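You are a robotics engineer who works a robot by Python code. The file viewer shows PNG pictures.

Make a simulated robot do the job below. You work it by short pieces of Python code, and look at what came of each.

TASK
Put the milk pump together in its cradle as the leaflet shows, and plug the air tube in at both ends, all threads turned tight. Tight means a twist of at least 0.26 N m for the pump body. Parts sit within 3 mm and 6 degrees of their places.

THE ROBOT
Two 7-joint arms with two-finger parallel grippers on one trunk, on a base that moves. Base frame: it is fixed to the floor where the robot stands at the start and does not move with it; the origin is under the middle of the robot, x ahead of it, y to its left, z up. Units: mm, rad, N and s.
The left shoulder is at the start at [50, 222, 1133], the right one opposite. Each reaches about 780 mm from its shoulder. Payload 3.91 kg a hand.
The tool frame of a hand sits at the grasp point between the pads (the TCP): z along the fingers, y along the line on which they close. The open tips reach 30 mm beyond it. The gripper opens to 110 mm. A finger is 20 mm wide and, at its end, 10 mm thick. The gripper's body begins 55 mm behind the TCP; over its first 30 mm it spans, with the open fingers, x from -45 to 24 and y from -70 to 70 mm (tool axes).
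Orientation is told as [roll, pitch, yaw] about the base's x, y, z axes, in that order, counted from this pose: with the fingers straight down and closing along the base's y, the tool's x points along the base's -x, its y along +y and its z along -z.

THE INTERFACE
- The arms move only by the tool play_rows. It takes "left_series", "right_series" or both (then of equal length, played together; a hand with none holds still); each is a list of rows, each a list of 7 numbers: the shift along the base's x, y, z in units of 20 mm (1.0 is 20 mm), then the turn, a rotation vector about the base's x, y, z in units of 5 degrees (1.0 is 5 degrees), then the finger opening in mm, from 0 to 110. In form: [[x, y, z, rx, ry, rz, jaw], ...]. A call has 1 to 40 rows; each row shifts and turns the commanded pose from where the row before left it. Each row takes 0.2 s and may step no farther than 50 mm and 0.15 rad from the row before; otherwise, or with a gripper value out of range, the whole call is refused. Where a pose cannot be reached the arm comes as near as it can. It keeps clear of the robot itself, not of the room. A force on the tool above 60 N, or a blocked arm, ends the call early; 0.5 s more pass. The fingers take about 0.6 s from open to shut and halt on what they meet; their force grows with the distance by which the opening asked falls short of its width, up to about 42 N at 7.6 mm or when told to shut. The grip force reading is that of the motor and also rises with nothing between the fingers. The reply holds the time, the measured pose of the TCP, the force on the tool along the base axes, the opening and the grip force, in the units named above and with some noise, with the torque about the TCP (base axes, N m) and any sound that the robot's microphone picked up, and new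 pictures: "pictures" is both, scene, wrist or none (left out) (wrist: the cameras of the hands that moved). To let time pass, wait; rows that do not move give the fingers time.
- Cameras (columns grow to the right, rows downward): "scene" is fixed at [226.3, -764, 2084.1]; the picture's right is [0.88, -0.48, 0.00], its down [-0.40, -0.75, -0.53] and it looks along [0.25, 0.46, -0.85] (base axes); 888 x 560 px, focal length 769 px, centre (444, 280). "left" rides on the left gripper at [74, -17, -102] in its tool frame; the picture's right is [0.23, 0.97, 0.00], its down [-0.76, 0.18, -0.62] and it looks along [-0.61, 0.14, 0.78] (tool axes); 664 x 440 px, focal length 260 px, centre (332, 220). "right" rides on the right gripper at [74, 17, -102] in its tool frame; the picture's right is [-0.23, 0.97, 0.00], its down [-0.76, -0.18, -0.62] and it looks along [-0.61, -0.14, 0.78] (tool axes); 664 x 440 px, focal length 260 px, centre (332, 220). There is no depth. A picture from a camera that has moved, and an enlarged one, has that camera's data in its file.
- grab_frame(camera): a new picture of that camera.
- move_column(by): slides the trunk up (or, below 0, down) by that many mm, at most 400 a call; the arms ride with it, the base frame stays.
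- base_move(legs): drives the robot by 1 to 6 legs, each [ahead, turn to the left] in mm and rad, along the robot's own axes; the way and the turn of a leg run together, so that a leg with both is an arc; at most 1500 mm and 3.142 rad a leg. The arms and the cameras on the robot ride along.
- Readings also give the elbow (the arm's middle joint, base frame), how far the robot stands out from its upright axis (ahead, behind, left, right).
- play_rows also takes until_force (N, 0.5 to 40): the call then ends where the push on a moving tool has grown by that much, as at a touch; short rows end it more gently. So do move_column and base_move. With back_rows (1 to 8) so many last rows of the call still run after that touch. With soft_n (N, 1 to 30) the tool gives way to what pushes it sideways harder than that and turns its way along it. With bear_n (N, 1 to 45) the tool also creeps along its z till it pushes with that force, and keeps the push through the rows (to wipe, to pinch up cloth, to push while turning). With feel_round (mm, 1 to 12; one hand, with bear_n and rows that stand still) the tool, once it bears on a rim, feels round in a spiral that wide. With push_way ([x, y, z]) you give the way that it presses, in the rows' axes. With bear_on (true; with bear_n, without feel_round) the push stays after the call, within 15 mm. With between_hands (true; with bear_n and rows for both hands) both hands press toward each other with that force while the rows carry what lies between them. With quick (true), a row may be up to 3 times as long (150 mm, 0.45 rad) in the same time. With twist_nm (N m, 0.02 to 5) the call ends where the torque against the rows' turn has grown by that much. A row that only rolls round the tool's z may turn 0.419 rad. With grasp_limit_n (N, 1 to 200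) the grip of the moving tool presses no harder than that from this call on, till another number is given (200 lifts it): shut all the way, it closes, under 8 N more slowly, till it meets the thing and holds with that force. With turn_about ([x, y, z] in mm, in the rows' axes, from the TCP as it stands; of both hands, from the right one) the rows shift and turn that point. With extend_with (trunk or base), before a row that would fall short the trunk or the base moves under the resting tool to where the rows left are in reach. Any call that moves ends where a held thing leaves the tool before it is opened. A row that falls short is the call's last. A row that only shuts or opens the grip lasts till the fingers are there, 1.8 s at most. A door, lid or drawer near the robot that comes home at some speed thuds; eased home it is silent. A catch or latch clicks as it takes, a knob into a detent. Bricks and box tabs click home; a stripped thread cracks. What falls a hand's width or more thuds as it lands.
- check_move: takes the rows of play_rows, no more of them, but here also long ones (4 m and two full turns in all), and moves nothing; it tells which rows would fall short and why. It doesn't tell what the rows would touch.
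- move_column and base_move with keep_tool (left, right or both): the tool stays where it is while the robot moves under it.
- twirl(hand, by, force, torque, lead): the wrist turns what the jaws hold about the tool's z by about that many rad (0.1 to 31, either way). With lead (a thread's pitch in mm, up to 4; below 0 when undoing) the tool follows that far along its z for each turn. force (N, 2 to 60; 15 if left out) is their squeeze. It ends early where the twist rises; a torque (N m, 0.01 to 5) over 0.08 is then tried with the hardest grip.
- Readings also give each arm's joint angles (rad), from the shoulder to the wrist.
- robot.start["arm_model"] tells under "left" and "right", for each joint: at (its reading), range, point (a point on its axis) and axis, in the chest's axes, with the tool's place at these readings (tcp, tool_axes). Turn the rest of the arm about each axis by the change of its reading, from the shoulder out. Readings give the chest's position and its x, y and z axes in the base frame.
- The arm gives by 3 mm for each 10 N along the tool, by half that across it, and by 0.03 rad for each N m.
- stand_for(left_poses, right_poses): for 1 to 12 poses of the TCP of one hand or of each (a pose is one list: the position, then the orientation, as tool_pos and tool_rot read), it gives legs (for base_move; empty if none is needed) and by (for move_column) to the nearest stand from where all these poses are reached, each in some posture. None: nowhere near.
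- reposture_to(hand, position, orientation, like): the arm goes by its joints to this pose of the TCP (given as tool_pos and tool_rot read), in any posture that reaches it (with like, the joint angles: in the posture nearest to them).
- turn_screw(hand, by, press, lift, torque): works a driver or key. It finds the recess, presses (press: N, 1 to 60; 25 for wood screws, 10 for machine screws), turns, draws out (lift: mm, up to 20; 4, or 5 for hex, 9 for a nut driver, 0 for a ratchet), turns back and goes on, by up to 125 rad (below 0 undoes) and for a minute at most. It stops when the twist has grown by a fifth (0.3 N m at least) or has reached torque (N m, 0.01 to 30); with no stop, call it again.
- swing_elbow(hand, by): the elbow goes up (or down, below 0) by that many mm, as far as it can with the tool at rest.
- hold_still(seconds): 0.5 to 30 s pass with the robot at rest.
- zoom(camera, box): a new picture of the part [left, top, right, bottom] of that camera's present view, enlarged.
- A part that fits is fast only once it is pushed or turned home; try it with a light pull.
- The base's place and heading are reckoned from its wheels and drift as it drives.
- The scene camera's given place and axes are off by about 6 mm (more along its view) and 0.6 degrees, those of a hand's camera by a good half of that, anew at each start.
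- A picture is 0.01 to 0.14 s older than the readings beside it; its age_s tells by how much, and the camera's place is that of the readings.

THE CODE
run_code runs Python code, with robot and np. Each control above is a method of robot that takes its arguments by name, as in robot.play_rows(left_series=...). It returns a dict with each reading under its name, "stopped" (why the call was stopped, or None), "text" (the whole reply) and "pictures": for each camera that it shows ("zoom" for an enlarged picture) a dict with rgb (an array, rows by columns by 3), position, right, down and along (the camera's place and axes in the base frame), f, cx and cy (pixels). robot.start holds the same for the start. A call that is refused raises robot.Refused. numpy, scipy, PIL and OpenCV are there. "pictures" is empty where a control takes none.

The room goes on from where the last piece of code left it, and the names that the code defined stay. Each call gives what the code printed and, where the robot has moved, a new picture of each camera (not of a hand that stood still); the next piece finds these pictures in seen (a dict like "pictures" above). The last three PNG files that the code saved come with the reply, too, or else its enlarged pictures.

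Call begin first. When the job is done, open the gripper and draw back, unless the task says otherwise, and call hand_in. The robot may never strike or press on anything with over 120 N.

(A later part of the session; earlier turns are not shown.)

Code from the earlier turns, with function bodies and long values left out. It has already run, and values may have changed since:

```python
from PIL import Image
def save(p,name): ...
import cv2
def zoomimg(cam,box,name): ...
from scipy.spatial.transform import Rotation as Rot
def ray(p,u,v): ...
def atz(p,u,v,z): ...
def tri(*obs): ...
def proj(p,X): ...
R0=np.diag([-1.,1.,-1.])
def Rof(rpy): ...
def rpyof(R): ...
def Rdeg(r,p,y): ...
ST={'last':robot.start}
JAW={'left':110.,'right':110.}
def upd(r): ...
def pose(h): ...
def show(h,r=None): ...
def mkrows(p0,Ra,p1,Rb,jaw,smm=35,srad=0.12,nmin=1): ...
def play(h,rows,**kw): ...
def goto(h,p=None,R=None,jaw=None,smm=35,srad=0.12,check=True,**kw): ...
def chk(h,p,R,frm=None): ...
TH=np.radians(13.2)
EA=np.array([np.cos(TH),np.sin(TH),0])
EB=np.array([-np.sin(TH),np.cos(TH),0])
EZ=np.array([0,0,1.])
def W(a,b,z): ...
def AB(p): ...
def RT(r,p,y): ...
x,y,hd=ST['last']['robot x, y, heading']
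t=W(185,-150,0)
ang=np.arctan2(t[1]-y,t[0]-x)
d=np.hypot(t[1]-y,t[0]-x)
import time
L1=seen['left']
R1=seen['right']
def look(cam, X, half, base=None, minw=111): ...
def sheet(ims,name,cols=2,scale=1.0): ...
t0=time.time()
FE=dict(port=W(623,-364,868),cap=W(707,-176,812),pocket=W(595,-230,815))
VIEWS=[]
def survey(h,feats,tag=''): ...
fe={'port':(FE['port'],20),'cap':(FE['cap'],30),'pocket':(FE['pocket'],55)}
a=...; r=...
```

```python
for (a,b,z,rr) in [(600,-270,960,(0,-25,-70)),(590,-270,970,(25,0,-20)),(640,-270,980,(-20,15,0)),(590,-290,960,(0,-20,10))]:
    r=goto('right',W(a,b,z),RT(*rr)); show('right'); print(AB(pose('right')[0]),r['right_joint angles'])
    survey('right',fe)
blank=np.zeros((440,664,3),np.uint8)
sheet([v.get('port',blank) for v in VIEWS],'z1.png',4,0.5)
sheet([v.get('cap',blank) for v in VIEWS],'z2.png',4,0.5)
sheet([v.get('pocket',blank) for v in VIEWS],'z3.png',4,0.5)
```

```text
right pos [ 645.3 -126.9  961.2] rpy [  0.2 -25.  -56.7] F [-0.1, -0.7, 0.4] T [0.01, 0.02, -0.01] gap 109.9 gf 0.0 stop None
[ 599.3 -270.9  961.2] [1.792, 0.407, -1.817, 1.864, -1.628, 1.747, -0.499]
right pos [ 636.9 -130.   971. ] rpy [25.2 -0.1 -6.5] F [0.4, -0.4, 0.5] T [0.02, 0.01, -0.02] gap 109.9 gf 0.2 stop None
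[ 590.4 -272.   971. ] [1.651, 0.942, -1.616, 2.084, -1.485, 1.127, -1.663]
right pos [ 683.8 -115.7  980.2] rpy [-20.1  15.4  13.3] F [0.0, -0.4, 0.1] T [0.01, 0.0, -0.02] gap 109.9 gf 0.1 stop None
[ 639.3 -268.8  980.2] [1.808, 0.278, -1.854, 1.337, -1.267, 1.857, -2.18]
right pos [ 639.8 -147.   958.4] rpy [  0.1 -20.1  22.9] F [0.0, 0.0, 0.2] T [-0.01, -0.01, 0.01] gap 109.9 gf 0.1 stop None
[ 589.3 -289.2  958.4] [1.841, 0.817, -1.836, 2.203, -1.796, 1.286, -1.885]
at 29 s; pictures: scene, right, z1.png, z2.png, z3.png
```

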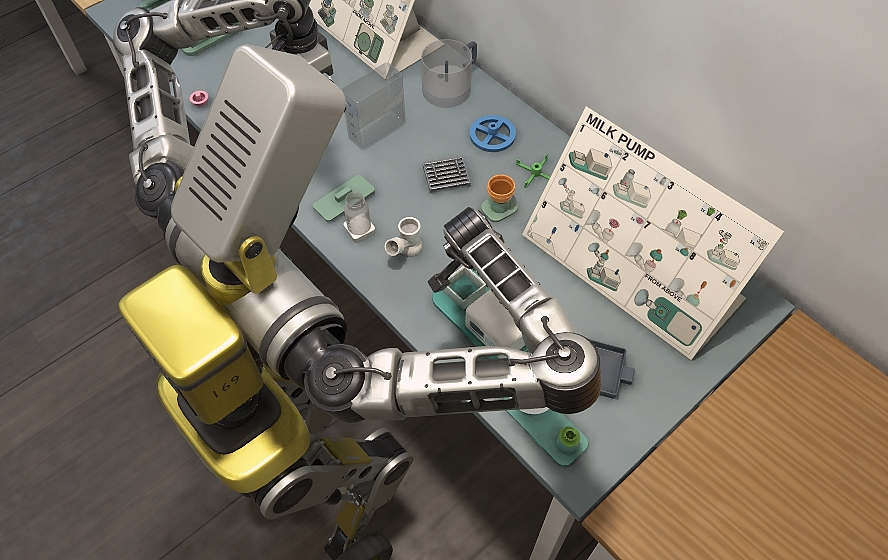

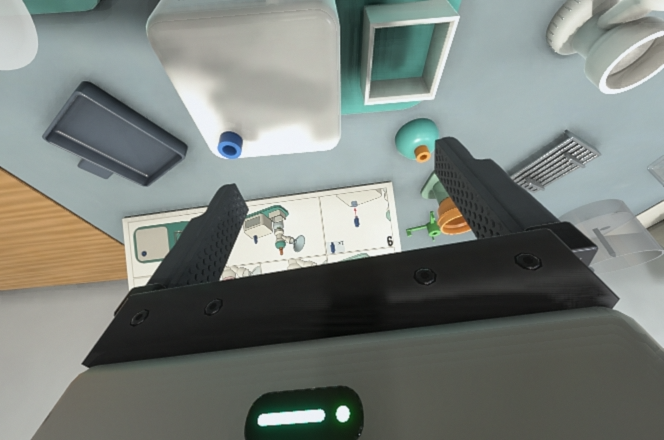

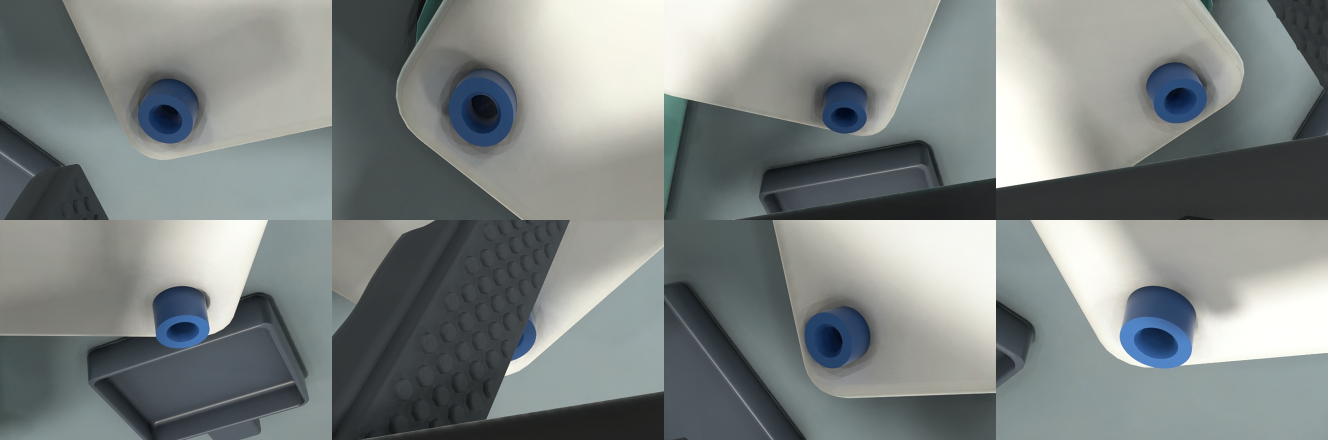

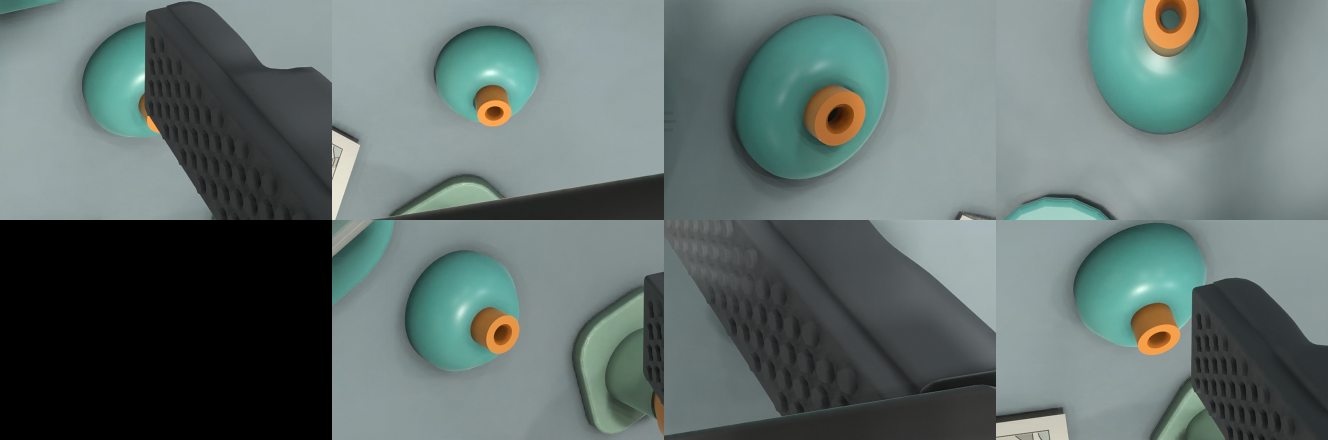

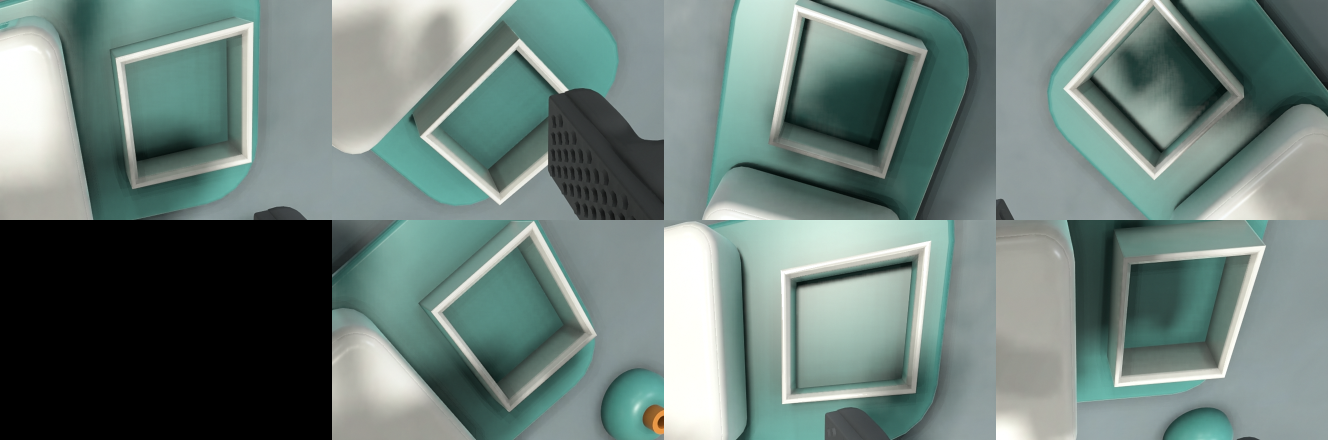

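```python
from scipy.optimize import least_squares
from scipy.ndimage import map_coordinates, gaussian_filter
CAL={'left':np.zeros(6),'right':np.zeros(6),'scene':np.zeros(6)}
def camof(p,cal=None):
    c=CAL[p['cam']] if cal is None else cal
    Rn=np.stack([p['right'],p['down'],p['along']],1)
    U,_,Vt=np.linalg.svd(Rn);Rn=U@Vt
    return np.array(p['position'],float)+Rn@c[:3], Rn@Rot.from_rotvec(c[3:6]/1000).as_matrix()
def P(p,X,cal=None):
    o,Rc=camof(p,cal); q=(np.atleast_2d(X)-o)@Rc
    return np.stack([p['cx']+p['f']*q[:,0]/q[:,2],p['cy']+p['f']*q[:,1]/q[:,2]],1)
def ray(p,u,v):
    if 'cam' in p: o,Rc=camof(p)
    else: o=np.array(p['position'],float);Rc=np.stack([p['right'],p['down'],p['along']],1)
    d=Rc@np.array([(u-p['cx'])/p['f'],(v-p['cy'])/p['f'],1.]); return o,d/np.linalg.norm(d)
obs=[]
for i,uv in {0:(167,118),1:(148,115),2:(180,117),3:(184,99),4:(183,111),6:(166,120),7:(160,122)}.items(): obs.append((VIEWS[i]['port'],0,2*np.array(uv)))
for i,uv in {1:(162,112),2:(176,117),3:(175,17),5:(170,114),7:(163,119)}.items(): obs.append((VIEWS[i]['cap'],1,2*np.array(uv)))
pk={0:{2:(116,58),3:(253,23),4:(252,161),5:(133,188)},1:{2:(187,39),5:(89,137),4:(169,204)},2:{4:(263,52),5:(222,178),2:(105,151)},3:{3:(67,89),2:(159,179),5:(247,97)},5:{2:(100,95),3:(201,2),4:(265,115),5:(177,191)},6:{2:(118,51),3:(267,21),4:(252,173),5:(118,184)},7:{2:(127,40),3:(269,26),4:(229,157),5:(119,166)}}
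for i,d in pk.items():
    for k,uv in d.items(): obs.append((VIEWS[i]['pocket'],k,2*np.array(uv)))
X0=np.array([tri(*[(p,*uv) for p,k,uv in obs if k==j])[0] for j in range(6)])
def res(x):
    X=x[6:].reshape(-1,3)
    return np.concatenate([(P(p,X[k],x[:6])[0]-uv)/p['f']*260 for p,k,uv in obs]+[x[:3]/3*0.3,x[3:6]/6*0.3])
x0=np.r_[np.zeros(6),X0.ravel()]
print('rms before',np.sqrt(np.mean(res(x0)**2)))
s=least_squares(res,x0); print('rms',np.sqrt(np.mean(s.fun**2)),s.x[:6]); 
for X in s.x[6:].reshape(-1,3): print(AB(X))
CAL['right']=s.x[:6].copy(); XP=s.x[6:].reshape(-1,3)
print(np.round(s.fun[:-6].reshape(-1,2),2).tolist())
```

```text
rms before 0.9897610865230916
rms 0.7479129802546628 [ 2.3  0.7  1.3 -2.6 -9.2 -0.6]
[ 628.4 -366.1  868.3]
[ 707.9 -179.6  817.6]
[ 568.6 -253.2  826.4]
[ 568.3 -191.9  825.6]
[ 629.6 -191.9  825. ]
[ 629.5 -252.8  824.4]
[[-0.28, 1.02], [0.16, -0.16], [-0.68, -1.05], [0.32, 0.73], [-0.22, -0.52], [-0.52, 0.59], [0.62, -0.24], [0.69, -0.35], [-1.26, 0.16], [0.71, -0.73], [0.68, 0.85], [0.47, -0.63], [-0.5, 1.71], [-0.03, 0.2], [-0.15, 1.0], [-0.02, 0.77], [0.62, 0.23], [0.24, -0.35], [0.19, 0.12], [-1.2, -1.32], [-1.76, -0.82], [-1.22, -3.26], [0.91, 0.15], [0.53, 0.64], [0.71, -0.23], [0.2, 0.36], [0.55, 0.71], [0.26, 0.87], [0.59, 0.97], [-1.56, 0.27], [-0.32, -0.14], [-0.53, 0.28], [0.2, 0.13], [0.29, -0.24], [0.9, -0.7], [0.21, -0.43], [0.22, -0.39]]
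at 29 s; pictures: none, as the robot has not moved
```

```python
Ps=[];Cs=[]
t0=time.time()
for i in range(10):
    r=upd(robot.hold_still(seconds=0.5)); Ps.append(np.r_[r['right_tool_pos'],np.array(r['right_tool_rot'])*1000])
    if i<5:
        p=robot.grab_frame(camera='right')['pictures']['right']; Cs.append(np.r_[p['position'],p['along']*1000,p['right']*1000])
        p=robot.grab_frame(camera='right')['pictures']['right']; Cs.append(np.r_[p['position'],p['along']*1000,p['right']*1000])
print(time.time()-t0)
print(np.array(Ps));print(np.array(Cs))
print(r['text'])
```

```text
11.35201120376587
[[ 639.9 -147.   958.8    0.  -347.   400. ]
 [ 639.9 -146.9  958.7    0.  -347.   400. ]
 [ 639.9 -146.9  958.7    0.  -347.   400. ]
 [ 639.9 -147.   958.7    0.  -347.   400. ]
 [ 639.9 -147.   958.7    0.  -347.   400. ]
 [ 639.9 -147.   958.7    0.  -347.   400. ]
 [ 639.9 -147.   958.7    0.  -347.   400. ]
 [ 639.9 -147.   958.7    0.  -347.   400. ]
 [ 639.9 -147.   958.7    0.  -347.   400. ]
 [ 639.9 -147.   958.7    0.  -347.   400. ]]
[[ 538.9 -173.5 1029.6  825.3  198.2 -528.8 -185.7  979.6   77.4]
 [ 538.9 -173.5 1029.6  825.3  198.2 -528.8 -185.7  979.6   77.4]
 [ 538.9 -173.5 1029.5  825.2  198.3 -528.9 -185.8  979.6   77.4]
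 [ 538.9 -173.5 1029.5  825.2  198.3 -528.9 -185.8  979.6   77.4]
 [ 538.9 -173.5 1029.5  825.2  198.2 -528.9 -185.8  979.6   77.4]
 [ 538.9 -173.5 1029.5  825.2  198.2 -528.9 -185.8  979.6   77.4]
 [ 538.9 -173.5 1029.5  825.2  198.2 -528.9 -185.7  979.6   77.4]
 [ 538.9 -173.5 1029.5  825.2  198.2 -528.9 -185.7  979.6   77.4]
 [ 538.9 -173.5 1029.5  825.2  198.2 -528.9 -185.7  979.6   77.4]
 [ 538.9 -173.5 1029.5  825.2  198.2 -528.9 -185.7  979.6   77.4]]
clock: 33.7
left_tool_pos: [497.3, 251.7, 1118.5]
left_tool_rot: [-0.001, -0.001, 0.233]
left_contact_force: [-0.3, 0.0, 0.0]
left_mean force: [0.46, 0.05, -0.05]
left_wrist_torque: [0.01, 0.03, -0.01]
left_finger_gap: 110.1
left_grasp_force: 0.0
left_joint angles: [2.089, 1.117, -1.553, 1.95, -1.162, 1.925, -2.232]
left_elbow: [277.5, 405.8, 1201.1]
right_tool_pos: [639.9, -147.0, 958.7]
right_tool_rot: [0.0, -0.347, 0.4]
right_contact_force: [-0.7, 0.2, 0.6]
right_mean force: [-0.1, 0.32, 0.03]
right_wrist_torque: [-0.02, 0.0, -0.02]
right_finger_gap: 109.9
right_grasp_force: 0.0
right_joint angles: [1.841, 0.815, -1.836, 2.201, -1.792, 1.288, -1.887]
right_elbow: [566.5, -456.0, 1182.8]
trunk travel left (down, up): [-371.0, 112.0]
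robot x, y, heading: [208.6, -103.0, 0.229]
stands out: [436.0, 293.0, 544.0, 490.0]
chest position: [213.6, -104.3, 1127.7]
chest axes: [[0.9733, 0.2297, 0.0], [-0.2297, 0.9733, 0.0], [0.0, 0.0, 1.0]]
at 34 s; pictures: scene
```

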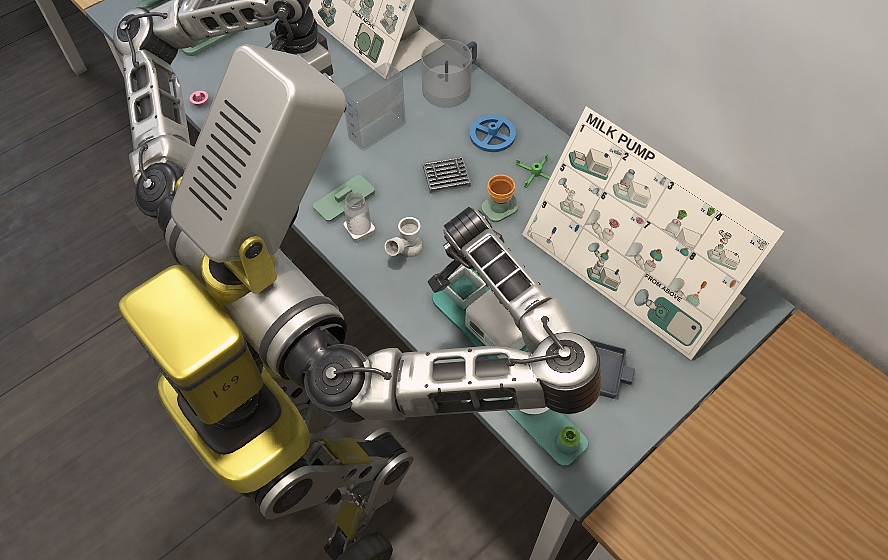

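```python
def basis(n):
    n=np.array(n,float);n/=np.linalg.norm(n)
    e1=np.cross([0,1,0],n) if abs(n[1])<0.9 else np.cross([1,0,0],n); e1/=np.linalg.norm(e1); return e1,np.cross(n,e1),n
def circ(C,r,n=(0,0,1),N=60,t0=0,t1=2*np.pi):
    e1,e2,_=basis(n);t=np.linspace(t0,t1,N,endpoint=False)
    c,s=np.cos(t)[:,None],np.sin(t)[:,None]
    return np.array(C)+r*(c*e1+s*e2), -s*e1+c*e2
def seg(A,B,N=15,m=0.1):
    A=np.array(A,float);B=np.array(B,float);t=np.linspace(m,1-m,N)[:,None]; d=(B-A)/np.linalg.norm(B-A)
    return A+t*(B-A),np.tile(d,(N,1))
def square(C,half,yaw,N=15,m=0.1):
    u=np.array([np.cos(yaw),np.sin(yaw),0]);v=np.array([-np.sin(yaw),np.cos(yaw),0]);C=np.array(C)
    cs=[C+half*(sa*u+sb*v) for sa,sb in[(-1,-1),(-1,1),(1,1),(1,-1)]]
    ss=[seg(cs[i],cs[(i+1)%4],N,m) for i in range(4)]
    return np.vstack([s[0] for s in ss]),np.vstack([s[1] for s in ss])
def smooth(p):
    if 'sm' not in p: p['sm']=np.stack([gaussian_filter(p['rgb'][...,k].astype(np.float32),1.0) for k in range(3)],-1)
    return p['sm']
def edges(p,X,T,srch_mm,thr=2.0,cal=None,sign=0):
    uv=P(p,X,cal); t=P(p,X+0.05*T,cal)-uv; t/=np.linalg.norm(t,axis=1,keepdims=True); n=np.stack([t[:,1],-t[:,0]],1)
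    o,Rc=camof(p,cal); dist=np.mean((X-o)@Rc[:,2]); k=max(2.5,srch_mm*p['f']/dist)
    s=np.arange(-k,k+0.01,0.5); im=smooth(p)
    G=0
    for off in(-1.5,0,1.5):
        q=uv[:,None,:]+s[None,:,None]*n[:,None,:]+off*t[:,None,:]
        pr=np.stack([map_coordinates(im[...,c],[q[...,1]-0.5,q[...,0]-0.5],order=1,mode='nearest') for c in range(3)],-1)
        G=G+np.gradient(pr,0.5,axis=1)/3
    g=np.linalg.norm(G,axis=2)
    if sign: g=g*(sign*G.sum(2)>0)
    gw=g*np.exp(-0.5*(s/(k*0.9))**2)[None]
    j=np.argmax(gw,1); ok=(j>0)&(j<len(s)-1); j=np.clip(j,1,len(s)-2); i=np.arange(len(X))
    a,b,c=g[i,j-1],g[i,j],g[i,j+1]; den=a-2*b+c; dj=np.where(den<-1e-6,0.5*(a-c)/np.minimum(den,-1e-6),0).clip(-1,1)
    e=uv+(s[j]+0.5*dj)[:,None]*n
    H,Wd=im.shape[:2]; ok&=(b>thr)&(uv[:,0]>k)&(uv[:,0]<Wd-k)&(uv[:,1]>k)&(uv[:,1]<H-k)
    return e,n,ok,dist/p['f']
def efit(model,x0,items,srch=(1.5,0.8,0.5),prior=None,calidx=None,thr=2.0,verbose=True,fs=0.15):
    # model(x)->dict name:(X,T); items: list of (picture,name[,sign])
    x=np.array(x0,float)
    def calof(p,x): return None if calidx is None or p['cam'] not in calidx else x[calidx[p['cam']]:calidx[p['cam']]+6]
    for sm in srch:
        M=model(x); E=[]
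        for it in items:
            p,nm=it[:2]; E.append(edges(p,*M[nm],sm,thr,calof(p,x),it[2] if len(it)>2 else 0))
        def rs(x,split=False):
            M=model(x);out=[]
            for it,(e,n,ok,sc) in zip(items,E):
                p,nm=it[:2]; out.append((((P(p,M[nm][0],calof(p,x))-e)*n).sum(1)*sc)[ok])
            if split: return out
            if prior is not None: out.append(prior(x))
            return np.concatenate(out)
        s=least_squares(rs,x,loss='soft_l1',f_scale=fs); x=s.x
    if verbose: print('efit n/med mm',[(len(o),round(float(np.median(np.abs(o))),2) if len(o) else None) for o in rs(x,True)])
    return x
def overlay(p,curves,cal=None,col=(255,0,0)):
    im=np.ascontiguousarray(p['rgb'].astype(np.uint8).copy())
    for c in curves:
        X=c[0] if isinstance(c,tuple) else c
        for u,v in P(p,X,cal):
            if abs(u)<5000 and abs(v)<5000: cv2.circle(im,(int((u-0.5)*16),int((v-0.5)*16)),20,col,-1,cv2.LINE_AA,4)
    return im
# per-view 2D fits: shift only across the line of sight
def single(p,mk,C0,extra,srch=(2.0,1.0,0.5)):
    o,Rc=camof(p); e1,e2,_=basis(C0-o)
    def model(x): return mk(C0+x[0]*e1+x[1]*e2,x[2:])
    x=efit(model,np.r_[0,0,extra],[(p,k) for k in model(np.r_[0,0,extra])],srch,verbose=False)
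    return C0+x[0]*e1+x[1]*e2,x[2:],model(x)
ims=[];obs2=[]
for i in [0,1,2,3,4,6,7]:
    p=VIEWS[i]['port'];C,ex,M=single(p,lambda C,e:{'o':circ(C,e[0]),'i':circ(C,e[1])},XP[0],[7.5,4.2],(1.5,0.8,0.4)); print(i,ex); ims.append(overlay(p,M.values())); obs2.append((p,0,P(p,C)[0]))
for i in [1,2,3,5,7]:
    p=VIEWS[i]['cap'];C,ex,M=single(p,lambda C,e:{'o':circ(C,e[0]),'i':circ(C,e[1])},XP[1],[7.5,4.2],(1.5,0.8,0.4)); print(i,ex); ims.append(overlay(p,M.values())); obs2.append((p,1,P(p,C)[0]))
sheet(ims,'z1.png',4,0.5)
```

```text
0 [9.  5.5]
1 [9.  5.5]
2 [7.3 4. ]
3 [9.  5.4]
4 [7.4 4.2]
6 [9.  5.4]
7 [7.5 4.5]
1 [8.  4.4]
2 [8.  4.4]
3 [8.  4.4]
5 [8.  4.4]
7 [8.  4.4]
at 34 s; pictures: z1.png
```

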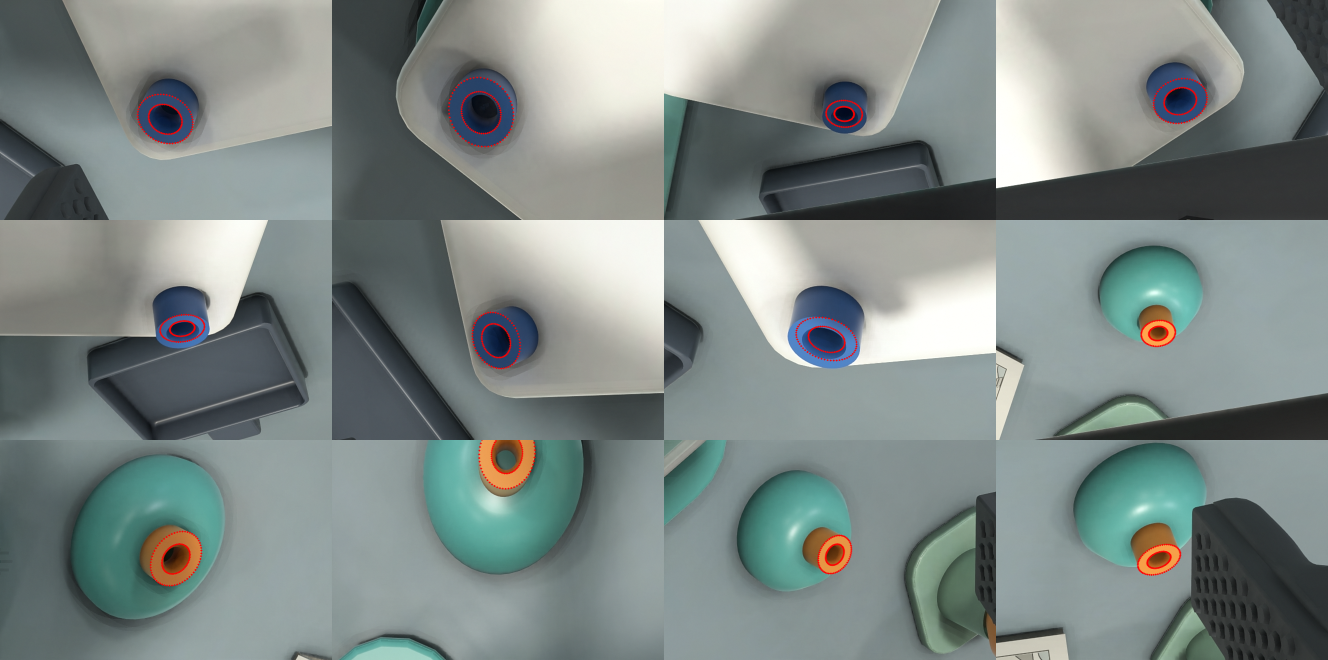

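```python
ims=[];obs2=[]
for i in [0,1,2,3,4,6,7]:
    p=VIEWS[i]['port'];C,ex,M=single(p,lambda C,e:{'o':circ(C,9),'i':circ(C,5.4)},XP[0],[],(1.5,1.0,0.8,0.4)); obs2.append((p,0,P(p,C)[0],i))
for i in [1,2,3,5,7]:
    p=VIEWS[i]['cap'];C,ex,M=single(p,lambda C,e:{'o':circ(C,8),'i':circ(C,4.4)},XP[1],[],(1.5,0.8,0.4)); obs2.append((p,1,P(p,C)[0],i))
PC=XP[2:].mean(0)
for i in [0,1,2,3,5,6,7]:
    p=VIEWS[i]['pocket'];C,ex,M=single(p,lambda C,e:{'o':square(C,e[0],TH+e[1]/100)},PC,[30.6,0],(1.5,1,0.8,0.4)); print(i,ex); ims.append(overlay(p,M.values())); obs2.append((p,2,P(p,C)[0],i))
sheet(ims,'z1.png',3,0.66)
def res(x):
    X=x[6:].reshape(-1,3)
    return np.concatenate([(P(p,X[k],x[:6])[0]-uv)/p['f']*260 for p,k,uv,i in obs2]+[x[:3]/3*0.2,x[3:6]/6*0.2])
s=least_squares(res,np.r_[CAL['right'],XP[0],XP[1],PC]); print('rms',np.sqrt(np.mean(s.fun**2)),s.x[:6]); 
for X in s.x[6:].reshape(-1,3): print(AB(X))
for (p,k,uv,i),e in sorted(zip(obs2,s.fun[:-6].reshape(-1,2).tolist()),key=lambda t:t[0][3]): print(i,k,np.round(e,2).tolist())
```

```text
0 [30.6 -0.6]
1 [30.7 -0.8]
2 [30.7 -0.7]
3 [30.5 -0.7]
5 [30.6 -0.7]
6 [30.5 -0.3]
7 [30.6 -0.8]
rms 0.5126711186941542 [ 0.5  1.8  0.1  0.6 -3.6  2.1]
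[ 628.1 -366.8  868.7]
[ 708.8 -178.7  817.7]
[ 598.7 -221.9  824.5]
0 0 [-0.13, 0.78]
0 2 [-0.15, 0.68]
1 0 [-0.23, 0.26]
1 1 [0.24, -0.22]
1 2 [0.31, -0.18]
2 0 [-1.09, -0.65]
2 1 [-0.94, -0.48]
2 2 [-1.25, -0.89]
3 0 [0.28, 0.26]
3 1 [0.69, -0.16]
3 2 [0.58, -0.13]
4 0 [-0.27, -0.15]
5 1 [0.73, 0.84]
5 2 [0.59, 0.78]
6 0 [-0.33, 0.37]
6 2 [-0.43, 0.25]
7 0 [0.53, -0.46]
7 1 [0.32, -0.34]
7 2 [0.46, -0.51]
at 34 s; pictures: z1.png
```

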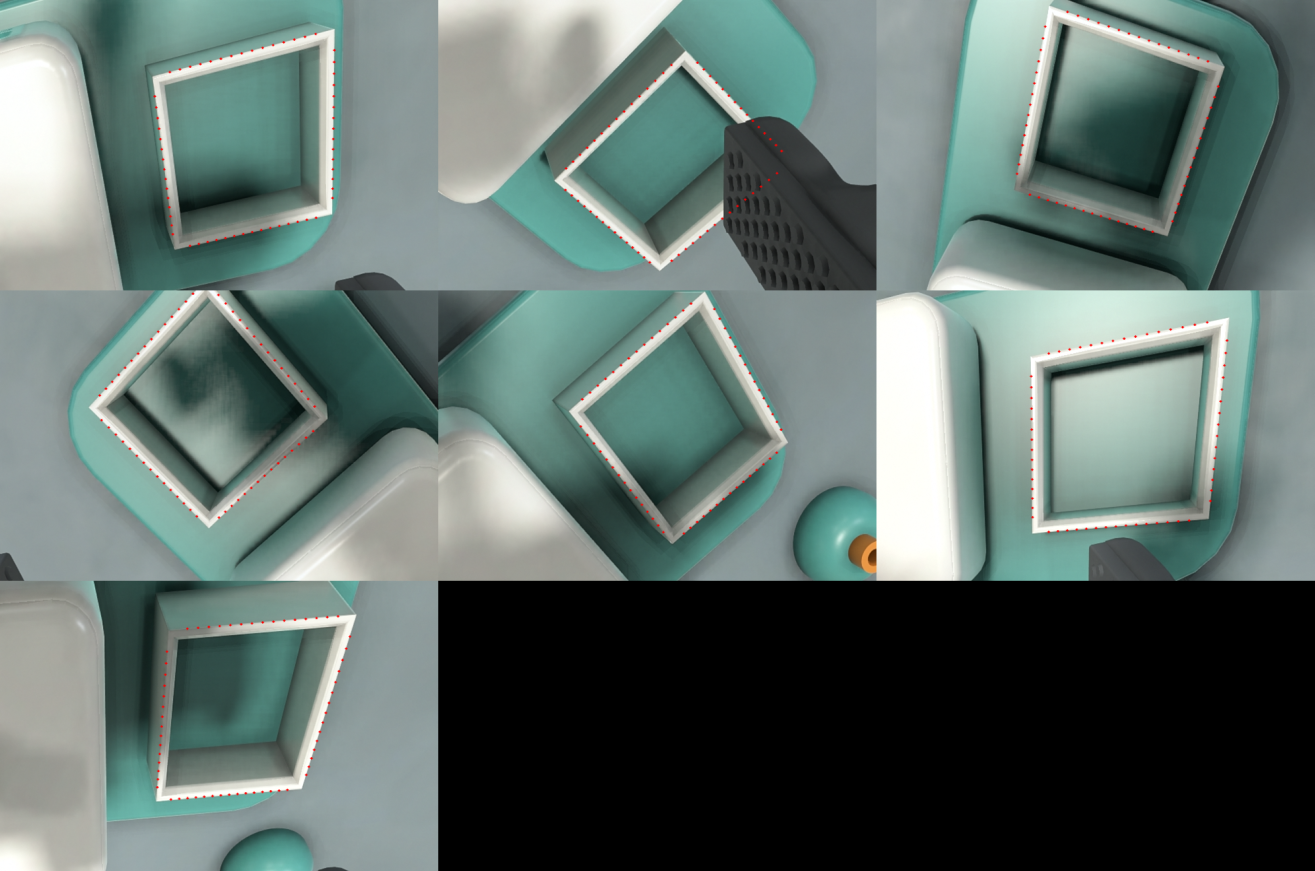

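```python
CAL['right']=s.x[:6].copy(); PORT,CAPP,POCK=s.x[6:].reshape(-1,3); OBS=list(obs2)
V0=VIEWS[0]['base']
print(AB(tri((V0,28,93),(dict(R1,cam='right'),157,154))[0]), AB(tri((V0,114,70),(dict(R1,cam='right'),217,142))[0]))
fe={'valve':(W(522,-585,825),30),'shield':(W(520,-480,850),60)}
n0=len(VIEWS)
for (a,b,z,rr) in [(560,-400,1020,(0,0,0)),(520,-530,980,(0,0,0)),(530,-530,980,(0,0,-70)),(560,-540,980,(0,0,-140))]:
    r=goto('right',W(a,b,z),RT(*rr)); show('right'); print(AB(pose('right')[0]),r['right_joint angles'])
    if z<1000: survey('right',fe)
sheet([v.get('valve',blank) for v in VIEWS[n0:]]+[v.get('shield',blank) for v in VIEWS[n0:]],'z1.png',3,0.66)
```

```text
[ 518.  -575.1  828.9] [ 520.4 -475.7  833.8]
right pos [ 637.8 -262.8 1020.8] rpy [ 0.2 -0.4 13.4] F [-0.1, 0.1, 0.3] T [0.03, 0.01, 0.03] gap 109.9 gf 0.0 stop None
[ 560.9 -401.5 1020.8] [1.983, 1.087, -1.772, 2.058, -1.33, 1.623, -2.183]
right pos [ 627.4 -395.5  980.1] rpy [-0.2 -0.1 13.2] F [0.1, 0.9, -0.8] T [0.01, 0.0, -0.03] gap 109.9 gf 0.0 stop None
[ 520.5 -528.3  980.1] [1.913, 1.518, -1.782, 2.091, -1.494, 1.676, -2.567]
right pos [ 637.4 -395.6  979.2] rpy [  0.2   0.3 -56.7] F [-0.7, 0.4, 0.4] T [-0.03, -0.02, 0.01] gap 109.9 gf 0.1 stop None
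[ 530.2 -530.7  979.2] [1.834, 1.494, -1.71, 2.046, -1.492, 1.669, -1.363]
right pos [ 667.5 -400.   980.5] rpy [  -0.2   -0.2 -126.8] F [-0.7, 0.1, -0.1] T [-0.01, -0.01, -0.01] gap 109.9 gf 0.1 stop None
[ 558.5 -541.9  980.5] [1.765, 1.414, -1.649, 1.916, -1.501, 1.67, -0.19]
at 43 s; pictures: scene, right, z1.png
```

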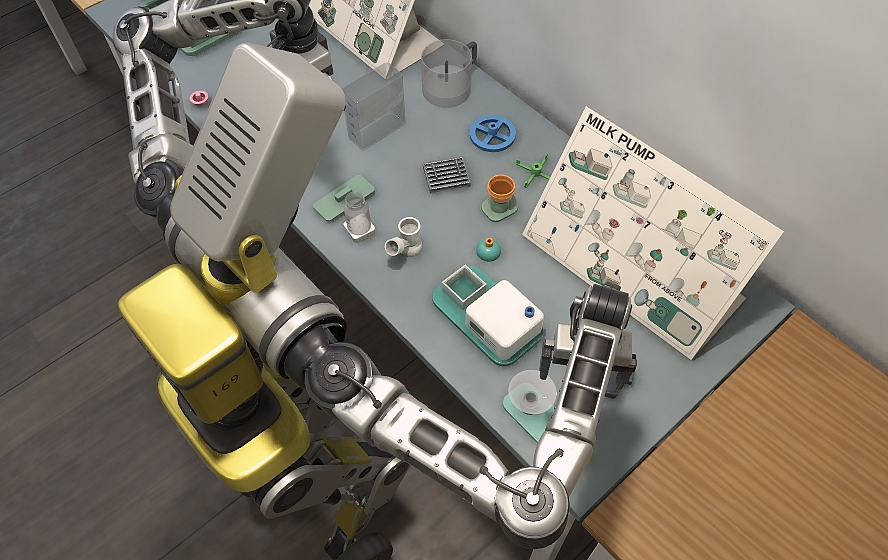

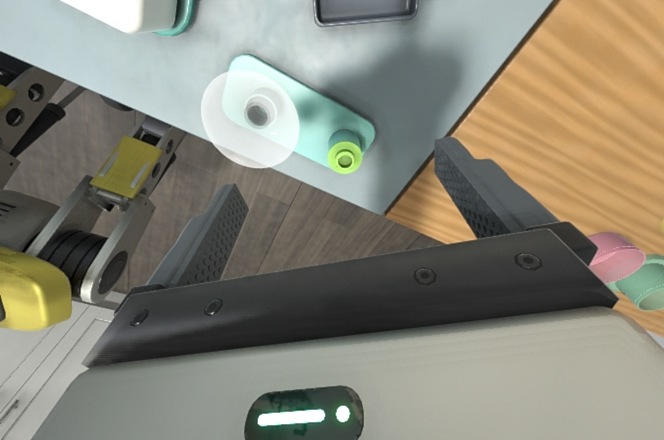

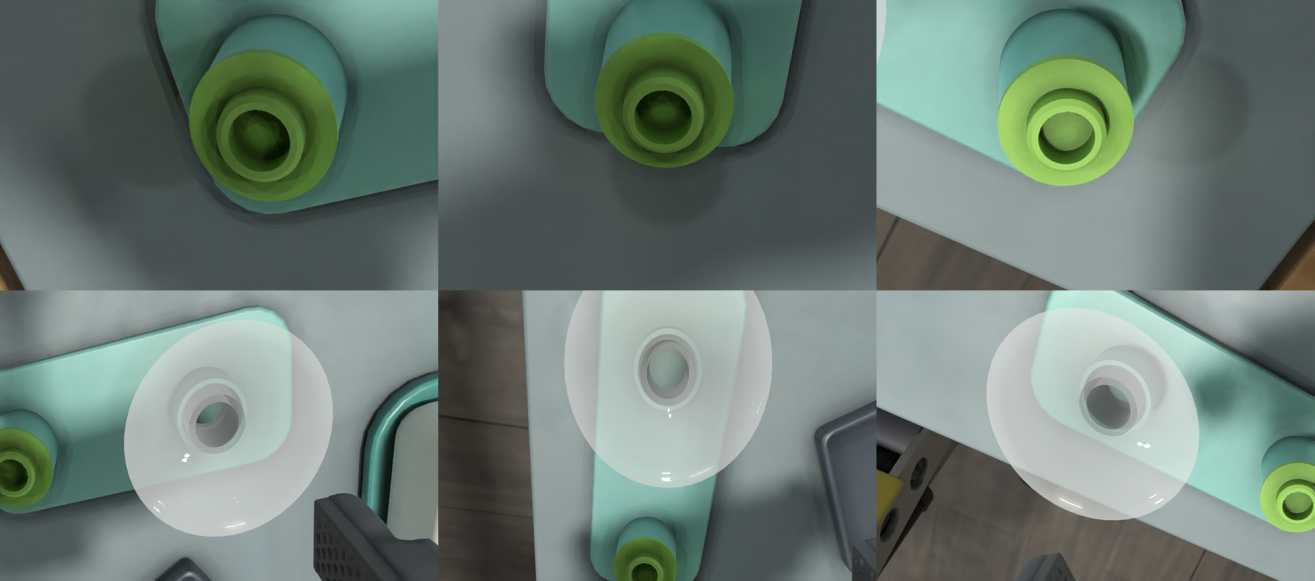

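```python
vs=VIEWS[n0:]
k=1/0.66
def cell(u,v,col,row,sc=0.66): return (u/sc-664*col,v/sc-440*row)
Xv,e=tri((vs[0]['valve'],*cell(259,139,0,0)),(vs[1]['valve'],*cell(663,117,1,0)),(vs[2]['valve'],*cell(1065,135,2,0)));print(AB(Xv),e)
Xf,e=tri((vs[0]['valve'],*cell(264,125,0,0)),(vs[1]['valve'],*cell(665,101,1,0)),(vs[2]['valve'],*cell(1066,121,2,0)));print(AB(Xf),e)
def rad_at(p,C,u,v,n=(0,0,1)):
    o,d=ray(p,u,v);n=np.array(n,float);Q=o+d*((C-o)@n)/(d@n);return np.linalg.norm(Q-C)
print(rad_at(vs[2]['valve'],Xv,*cell(1027,135,2,0)),rad_at(vs[2]['valve'],Xv,*cell(1038,135,2,0)),rad_at(vs[2]['valve'],Xf,*cell(998,121,2,0)))
Xs,e=tri((vs[0]['shield'],*cell(228,426,0,1)),(vs[2]['shield'],*cell(1093,413,2,1)),(vs[1]['shield'],*cell(668,366,1,1)));print(AB(Xs),e,rad_at(vs[2]['shield'],Xs,*cell(987,400,2,1)))
def m(x): return {'to':circ(x[:3],x[3]),'ti':circ(x[:3],x[4]),'fl':circ([x[0],x[1],x[5]],x[6])}
x=efit(m,[*Xv,10.5,7.5,Xf[2],19],[(v['valve'],k) for v in vs for k in ('to','ti','fl')],(2,1.2,0.8),thr=1); print('valve',AB(x[:3]),x[3:]); VALVE=x.copy()
ims=[overlay(v['valve'],m(x).values()) for v in vs]
def m(x): return {'rim':circ(x[:3],x[3],N=120)}
x=efit(m,[*Xs,40],[(v['shield'],'rim') for v in vs],(5,3,2,1),thr=1); print('shield',AB(x[:3]),x[3:]); SHIELD=x.copy()
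ims+=[overlay(v['shield'],m(x).values()) for v in vs]
sheet(ims,'z1.png',3,0.66)
goto('right',W(520,-560,1000),RT(0,0,-70))
fe={'port':(PORT,20),'cap':(CAPP,30),'pocket':(POCK,55),'body':(W(575,-70,840),70),'bottle':(W(543,46,830),70)}
n1=len(VIEWS)
for (a,b,z,rr) in [(560,0,1000,(0,0,0)),(570,-20,1000,(0,0,70)),(590,-10,1000,(0,0,150)),(570,0,1000,(0,0,-50))]:
    r=goto('left',W(a,b,z),RT(*rr)); show('left'); print(AB(pose('left')[0]),r['left_joint angles'])
    survey('left',fe)
sheet([v.get('body',blank) for v in VIEWS[n1:]],'z2.png',2)
sheet([v.get('bottle',blank) for v in VIEWS[n1:]],'z3.png',2)
```

```text
[ 522.1 -574.   833.2] [0.5, 0.4, 0.1]
[ 522.  -574.3  823.4] [0.7, 0.5, 0.7]
9.894327828403917 7.0011886421354355 17.936841769933956
[ 522.8 -475.1  838.8] [0.8, 0.5, 0.9] 43.47805415748167
efit n/med mm [(59, 0.44), (60, 0.18), (58, 0.34), (60, 0.1), (60, 0.39), (60, 0.2), (59, 0.36), (35, 0.52), (59, 0.48)]
valve [ 522.2 -573.8  833.7] [ 10.4   7.5 825.9  18.6]
efit n/med mm [(49, 0.48), (52, 0.45), (74, 0.31)]
shield [ 521.6 -476.7  843.3] [41.5]
left pos [ 544.6  128.3 1000.2] rpy [ 0.2  0.1 13.4] F [0.3, 0.1, 0.6] T [-0.01, -0.04, -0.01] gap 110.1 gf 0.1 stop None
[ 559.5    0.6 1000.2] [1.852, 0.777, -1.679, 2.042, -1.351, 1.562, -1.887]
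left pos [559.1 111.8 998.7] rpy [ 0.3  0.2 83.5] F [-0.4, 0.4, 0.3] T [-0.01, 0.05, 0.01] gap 110.1 gf 0.3 stop None
[569.9 -18.8 998.7] [1.899, 0.691, -1.756, 1.977, -1.323, 1.501, -0.663]
left pos [ 577.6  123.1 1000.1] rpy [ -0.4  -0.1 163.5] F [1.5, 0.3, -0.8] T [0.02, -0.02, 0.01] gap 110.1 gf 0.1 stop None
[ 590.4  -12.  1000.1] [1.981, 0.672, -1.869, 1.906, -1.285, 1.443, 0.649]
left pos [ 557.1  131.  1001. ] rpy [ -0.2   0.2 -43.9] F [-0.3, 0.3, 0.2] T [0.02, 0.02, -0.01] gap 110.1 gf 0.1 stop None
[ 572.3    0.3 1001. ] [2.527, 0.391, -2.555, 1.984, -0.792, 0.949, 3.016]
at 60 s; pictures: scene, right, left, z1.png, z2.png, z3.png
```

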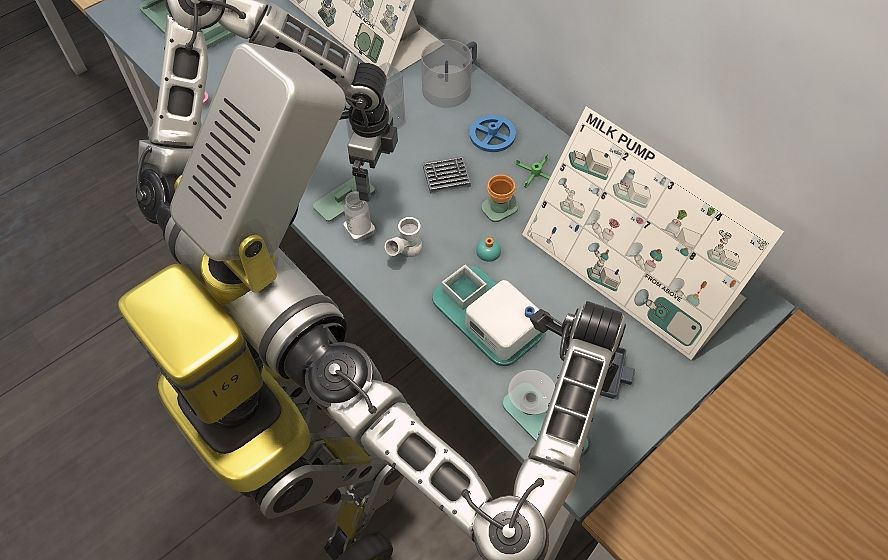

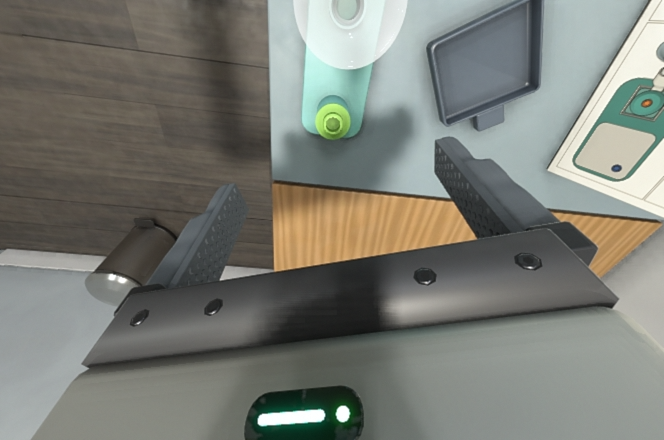

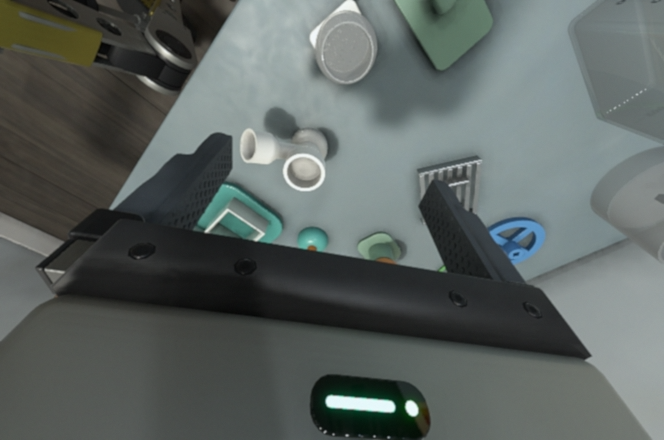

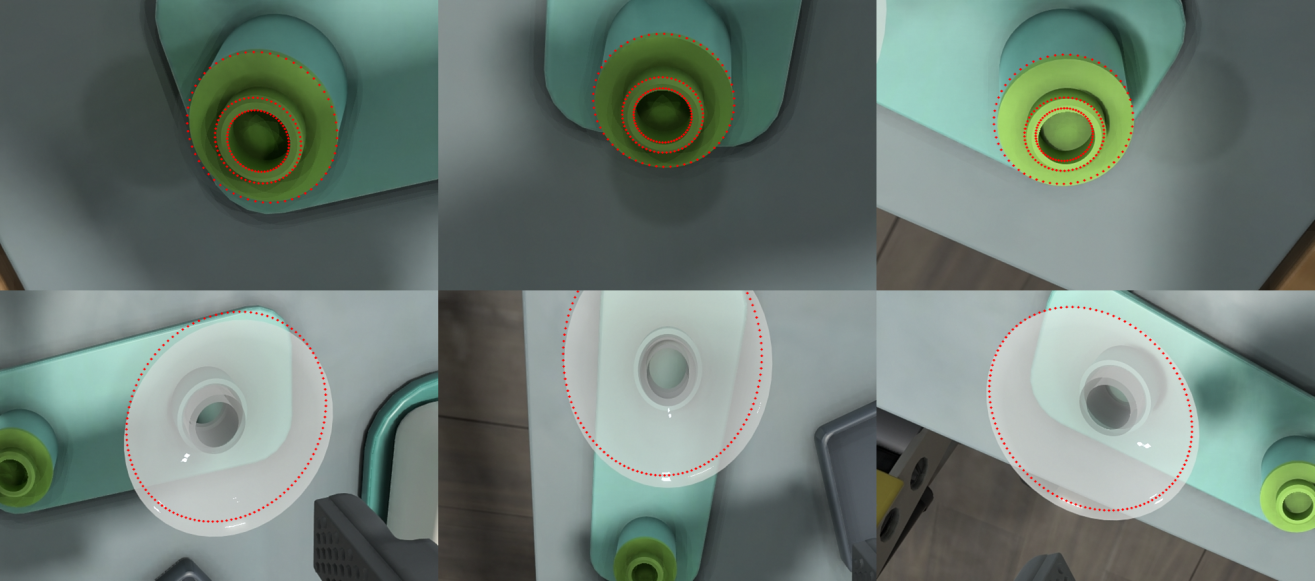

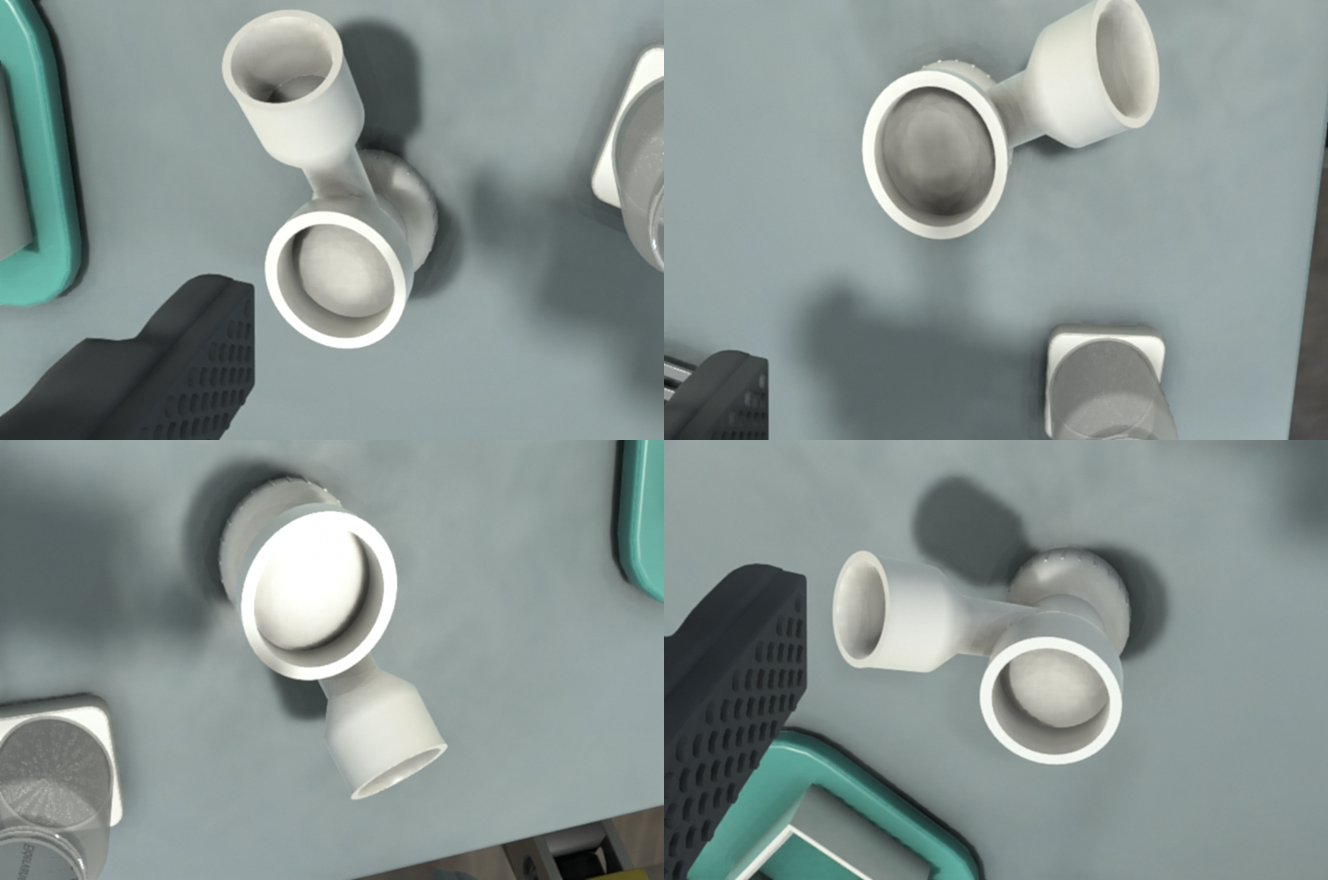

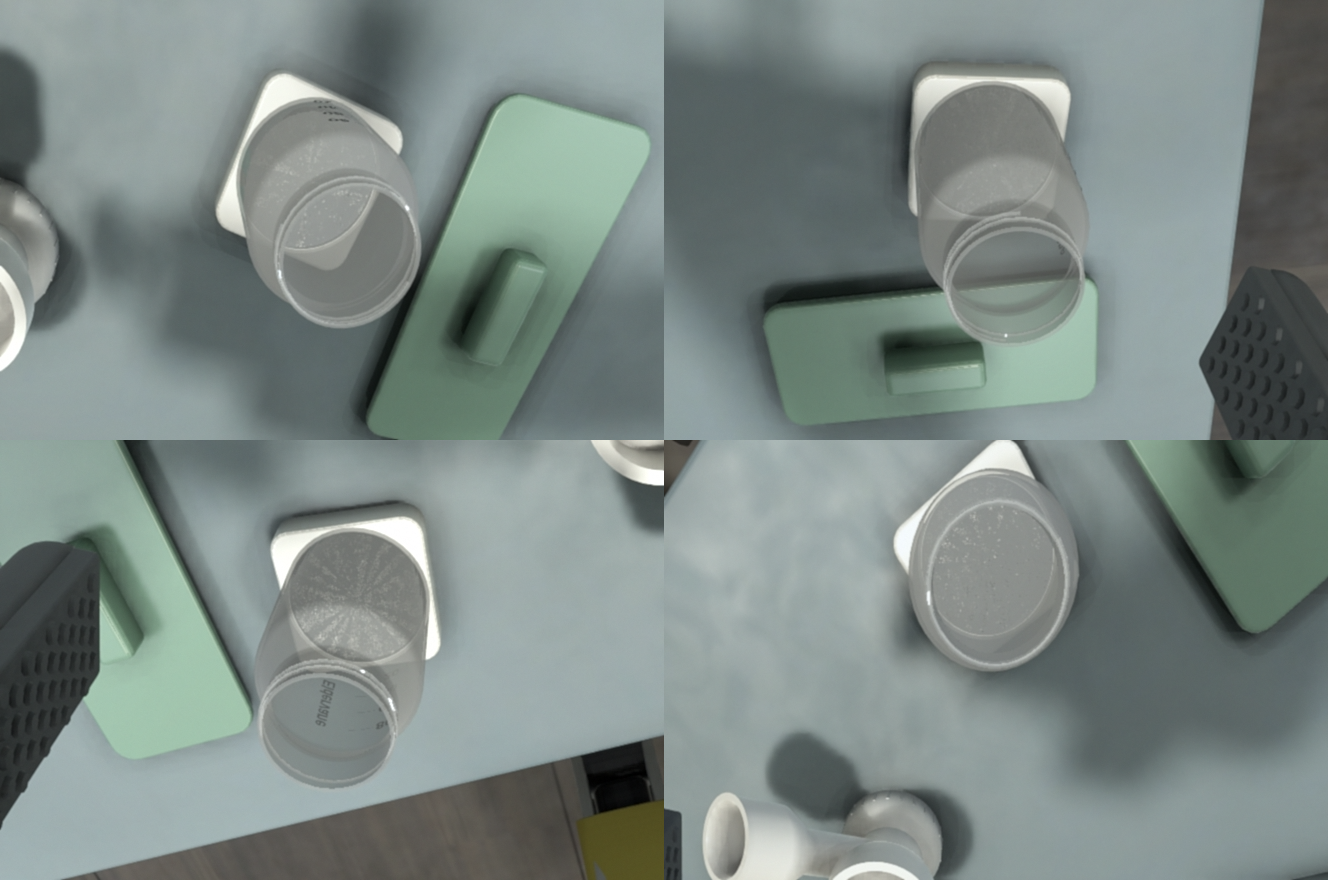

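```python
def turn(h,deg,jaw=None,step=0.35,**kw):
    n=int(np.ceil(abs(np.radians(deg))/step)); jaw=JAW[h] if jaw is None else jaw
    p,R=pose(h)
    if R[2,2]>-0.9995: n=int(np.ceil(abs(np.radians(deg))/0.14))
    return play(h,[[0,0,0,0,0,deg/n/5,float(jaw)]]*n,**kw)
def jn(h): return np.array(ST['last'][h+'_joint angles'])
def st(h):
    p,R=pose(h); r=ST['last']
    e=np.degrees(Rot.from_matrix(Rot.from_euler('z',-TH).as_matrix()@R@R0).as_euler('xyz'))
    print(h,'ab',AB(p),'rpyT',e,'F',r[h+'_contact_force'],'T',r[h+'_wrist_torque'],'gap',r[h+'_finger_gap'],'gf',r[h+'_grasp_force'],'j',np.round(jn(h),2).tolist(),'elb',AB(r[h+'_elbow']),'stop',r.get('stopped'))
goto('left',W(560,0,1020),RT(0,0,200)); st('left')
goto('left',W(560,0,1020),RT(0,0,90)); st('left')
goto('left',W(560,-60,1020),RT(0,0,0)); st('left')
```

```text
left ab [ 560.2    1.1 1021.7] rpyT [   0.     0.2 -159.9] F [-0.1, -0.1, 0.1] T [0.0, -0.01, 0.02] gap 110.1 gf 0.0 j [2.26, 0.68, -2.1, 2.02, -1.12, 1.32, 1.49] elb [ 424.8  245.9 1274.5] stop None
left ab [ 560.1   -0.4 1019.3] rpyT [-0.1 -0.3 89.6] F [-0.5, 0.0, 0.1] T [0.0, 0.0, 0.03] gap 110.1 gf 0.0 j [2.07, 0.74, -1.88, 2.02, -1.23, 1.46, -0.37] elb [ 440.2  261.  1236.8] stop None
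left ab [ 560.9  -60.9 1020.8] rpyT [ 0.2 -0.1  0.1] F [-0.3, 0.8, 0.0] T [-0.01, 0.02, -0.02] gap 110.1 gf 0.1 j [1.93, 0.56, -1.71, 1.95, -1.27, 1.52, -1.79] elb [ 478.1  215.1 1219.1] stop None
at 70 s; pictures: scene, left
```

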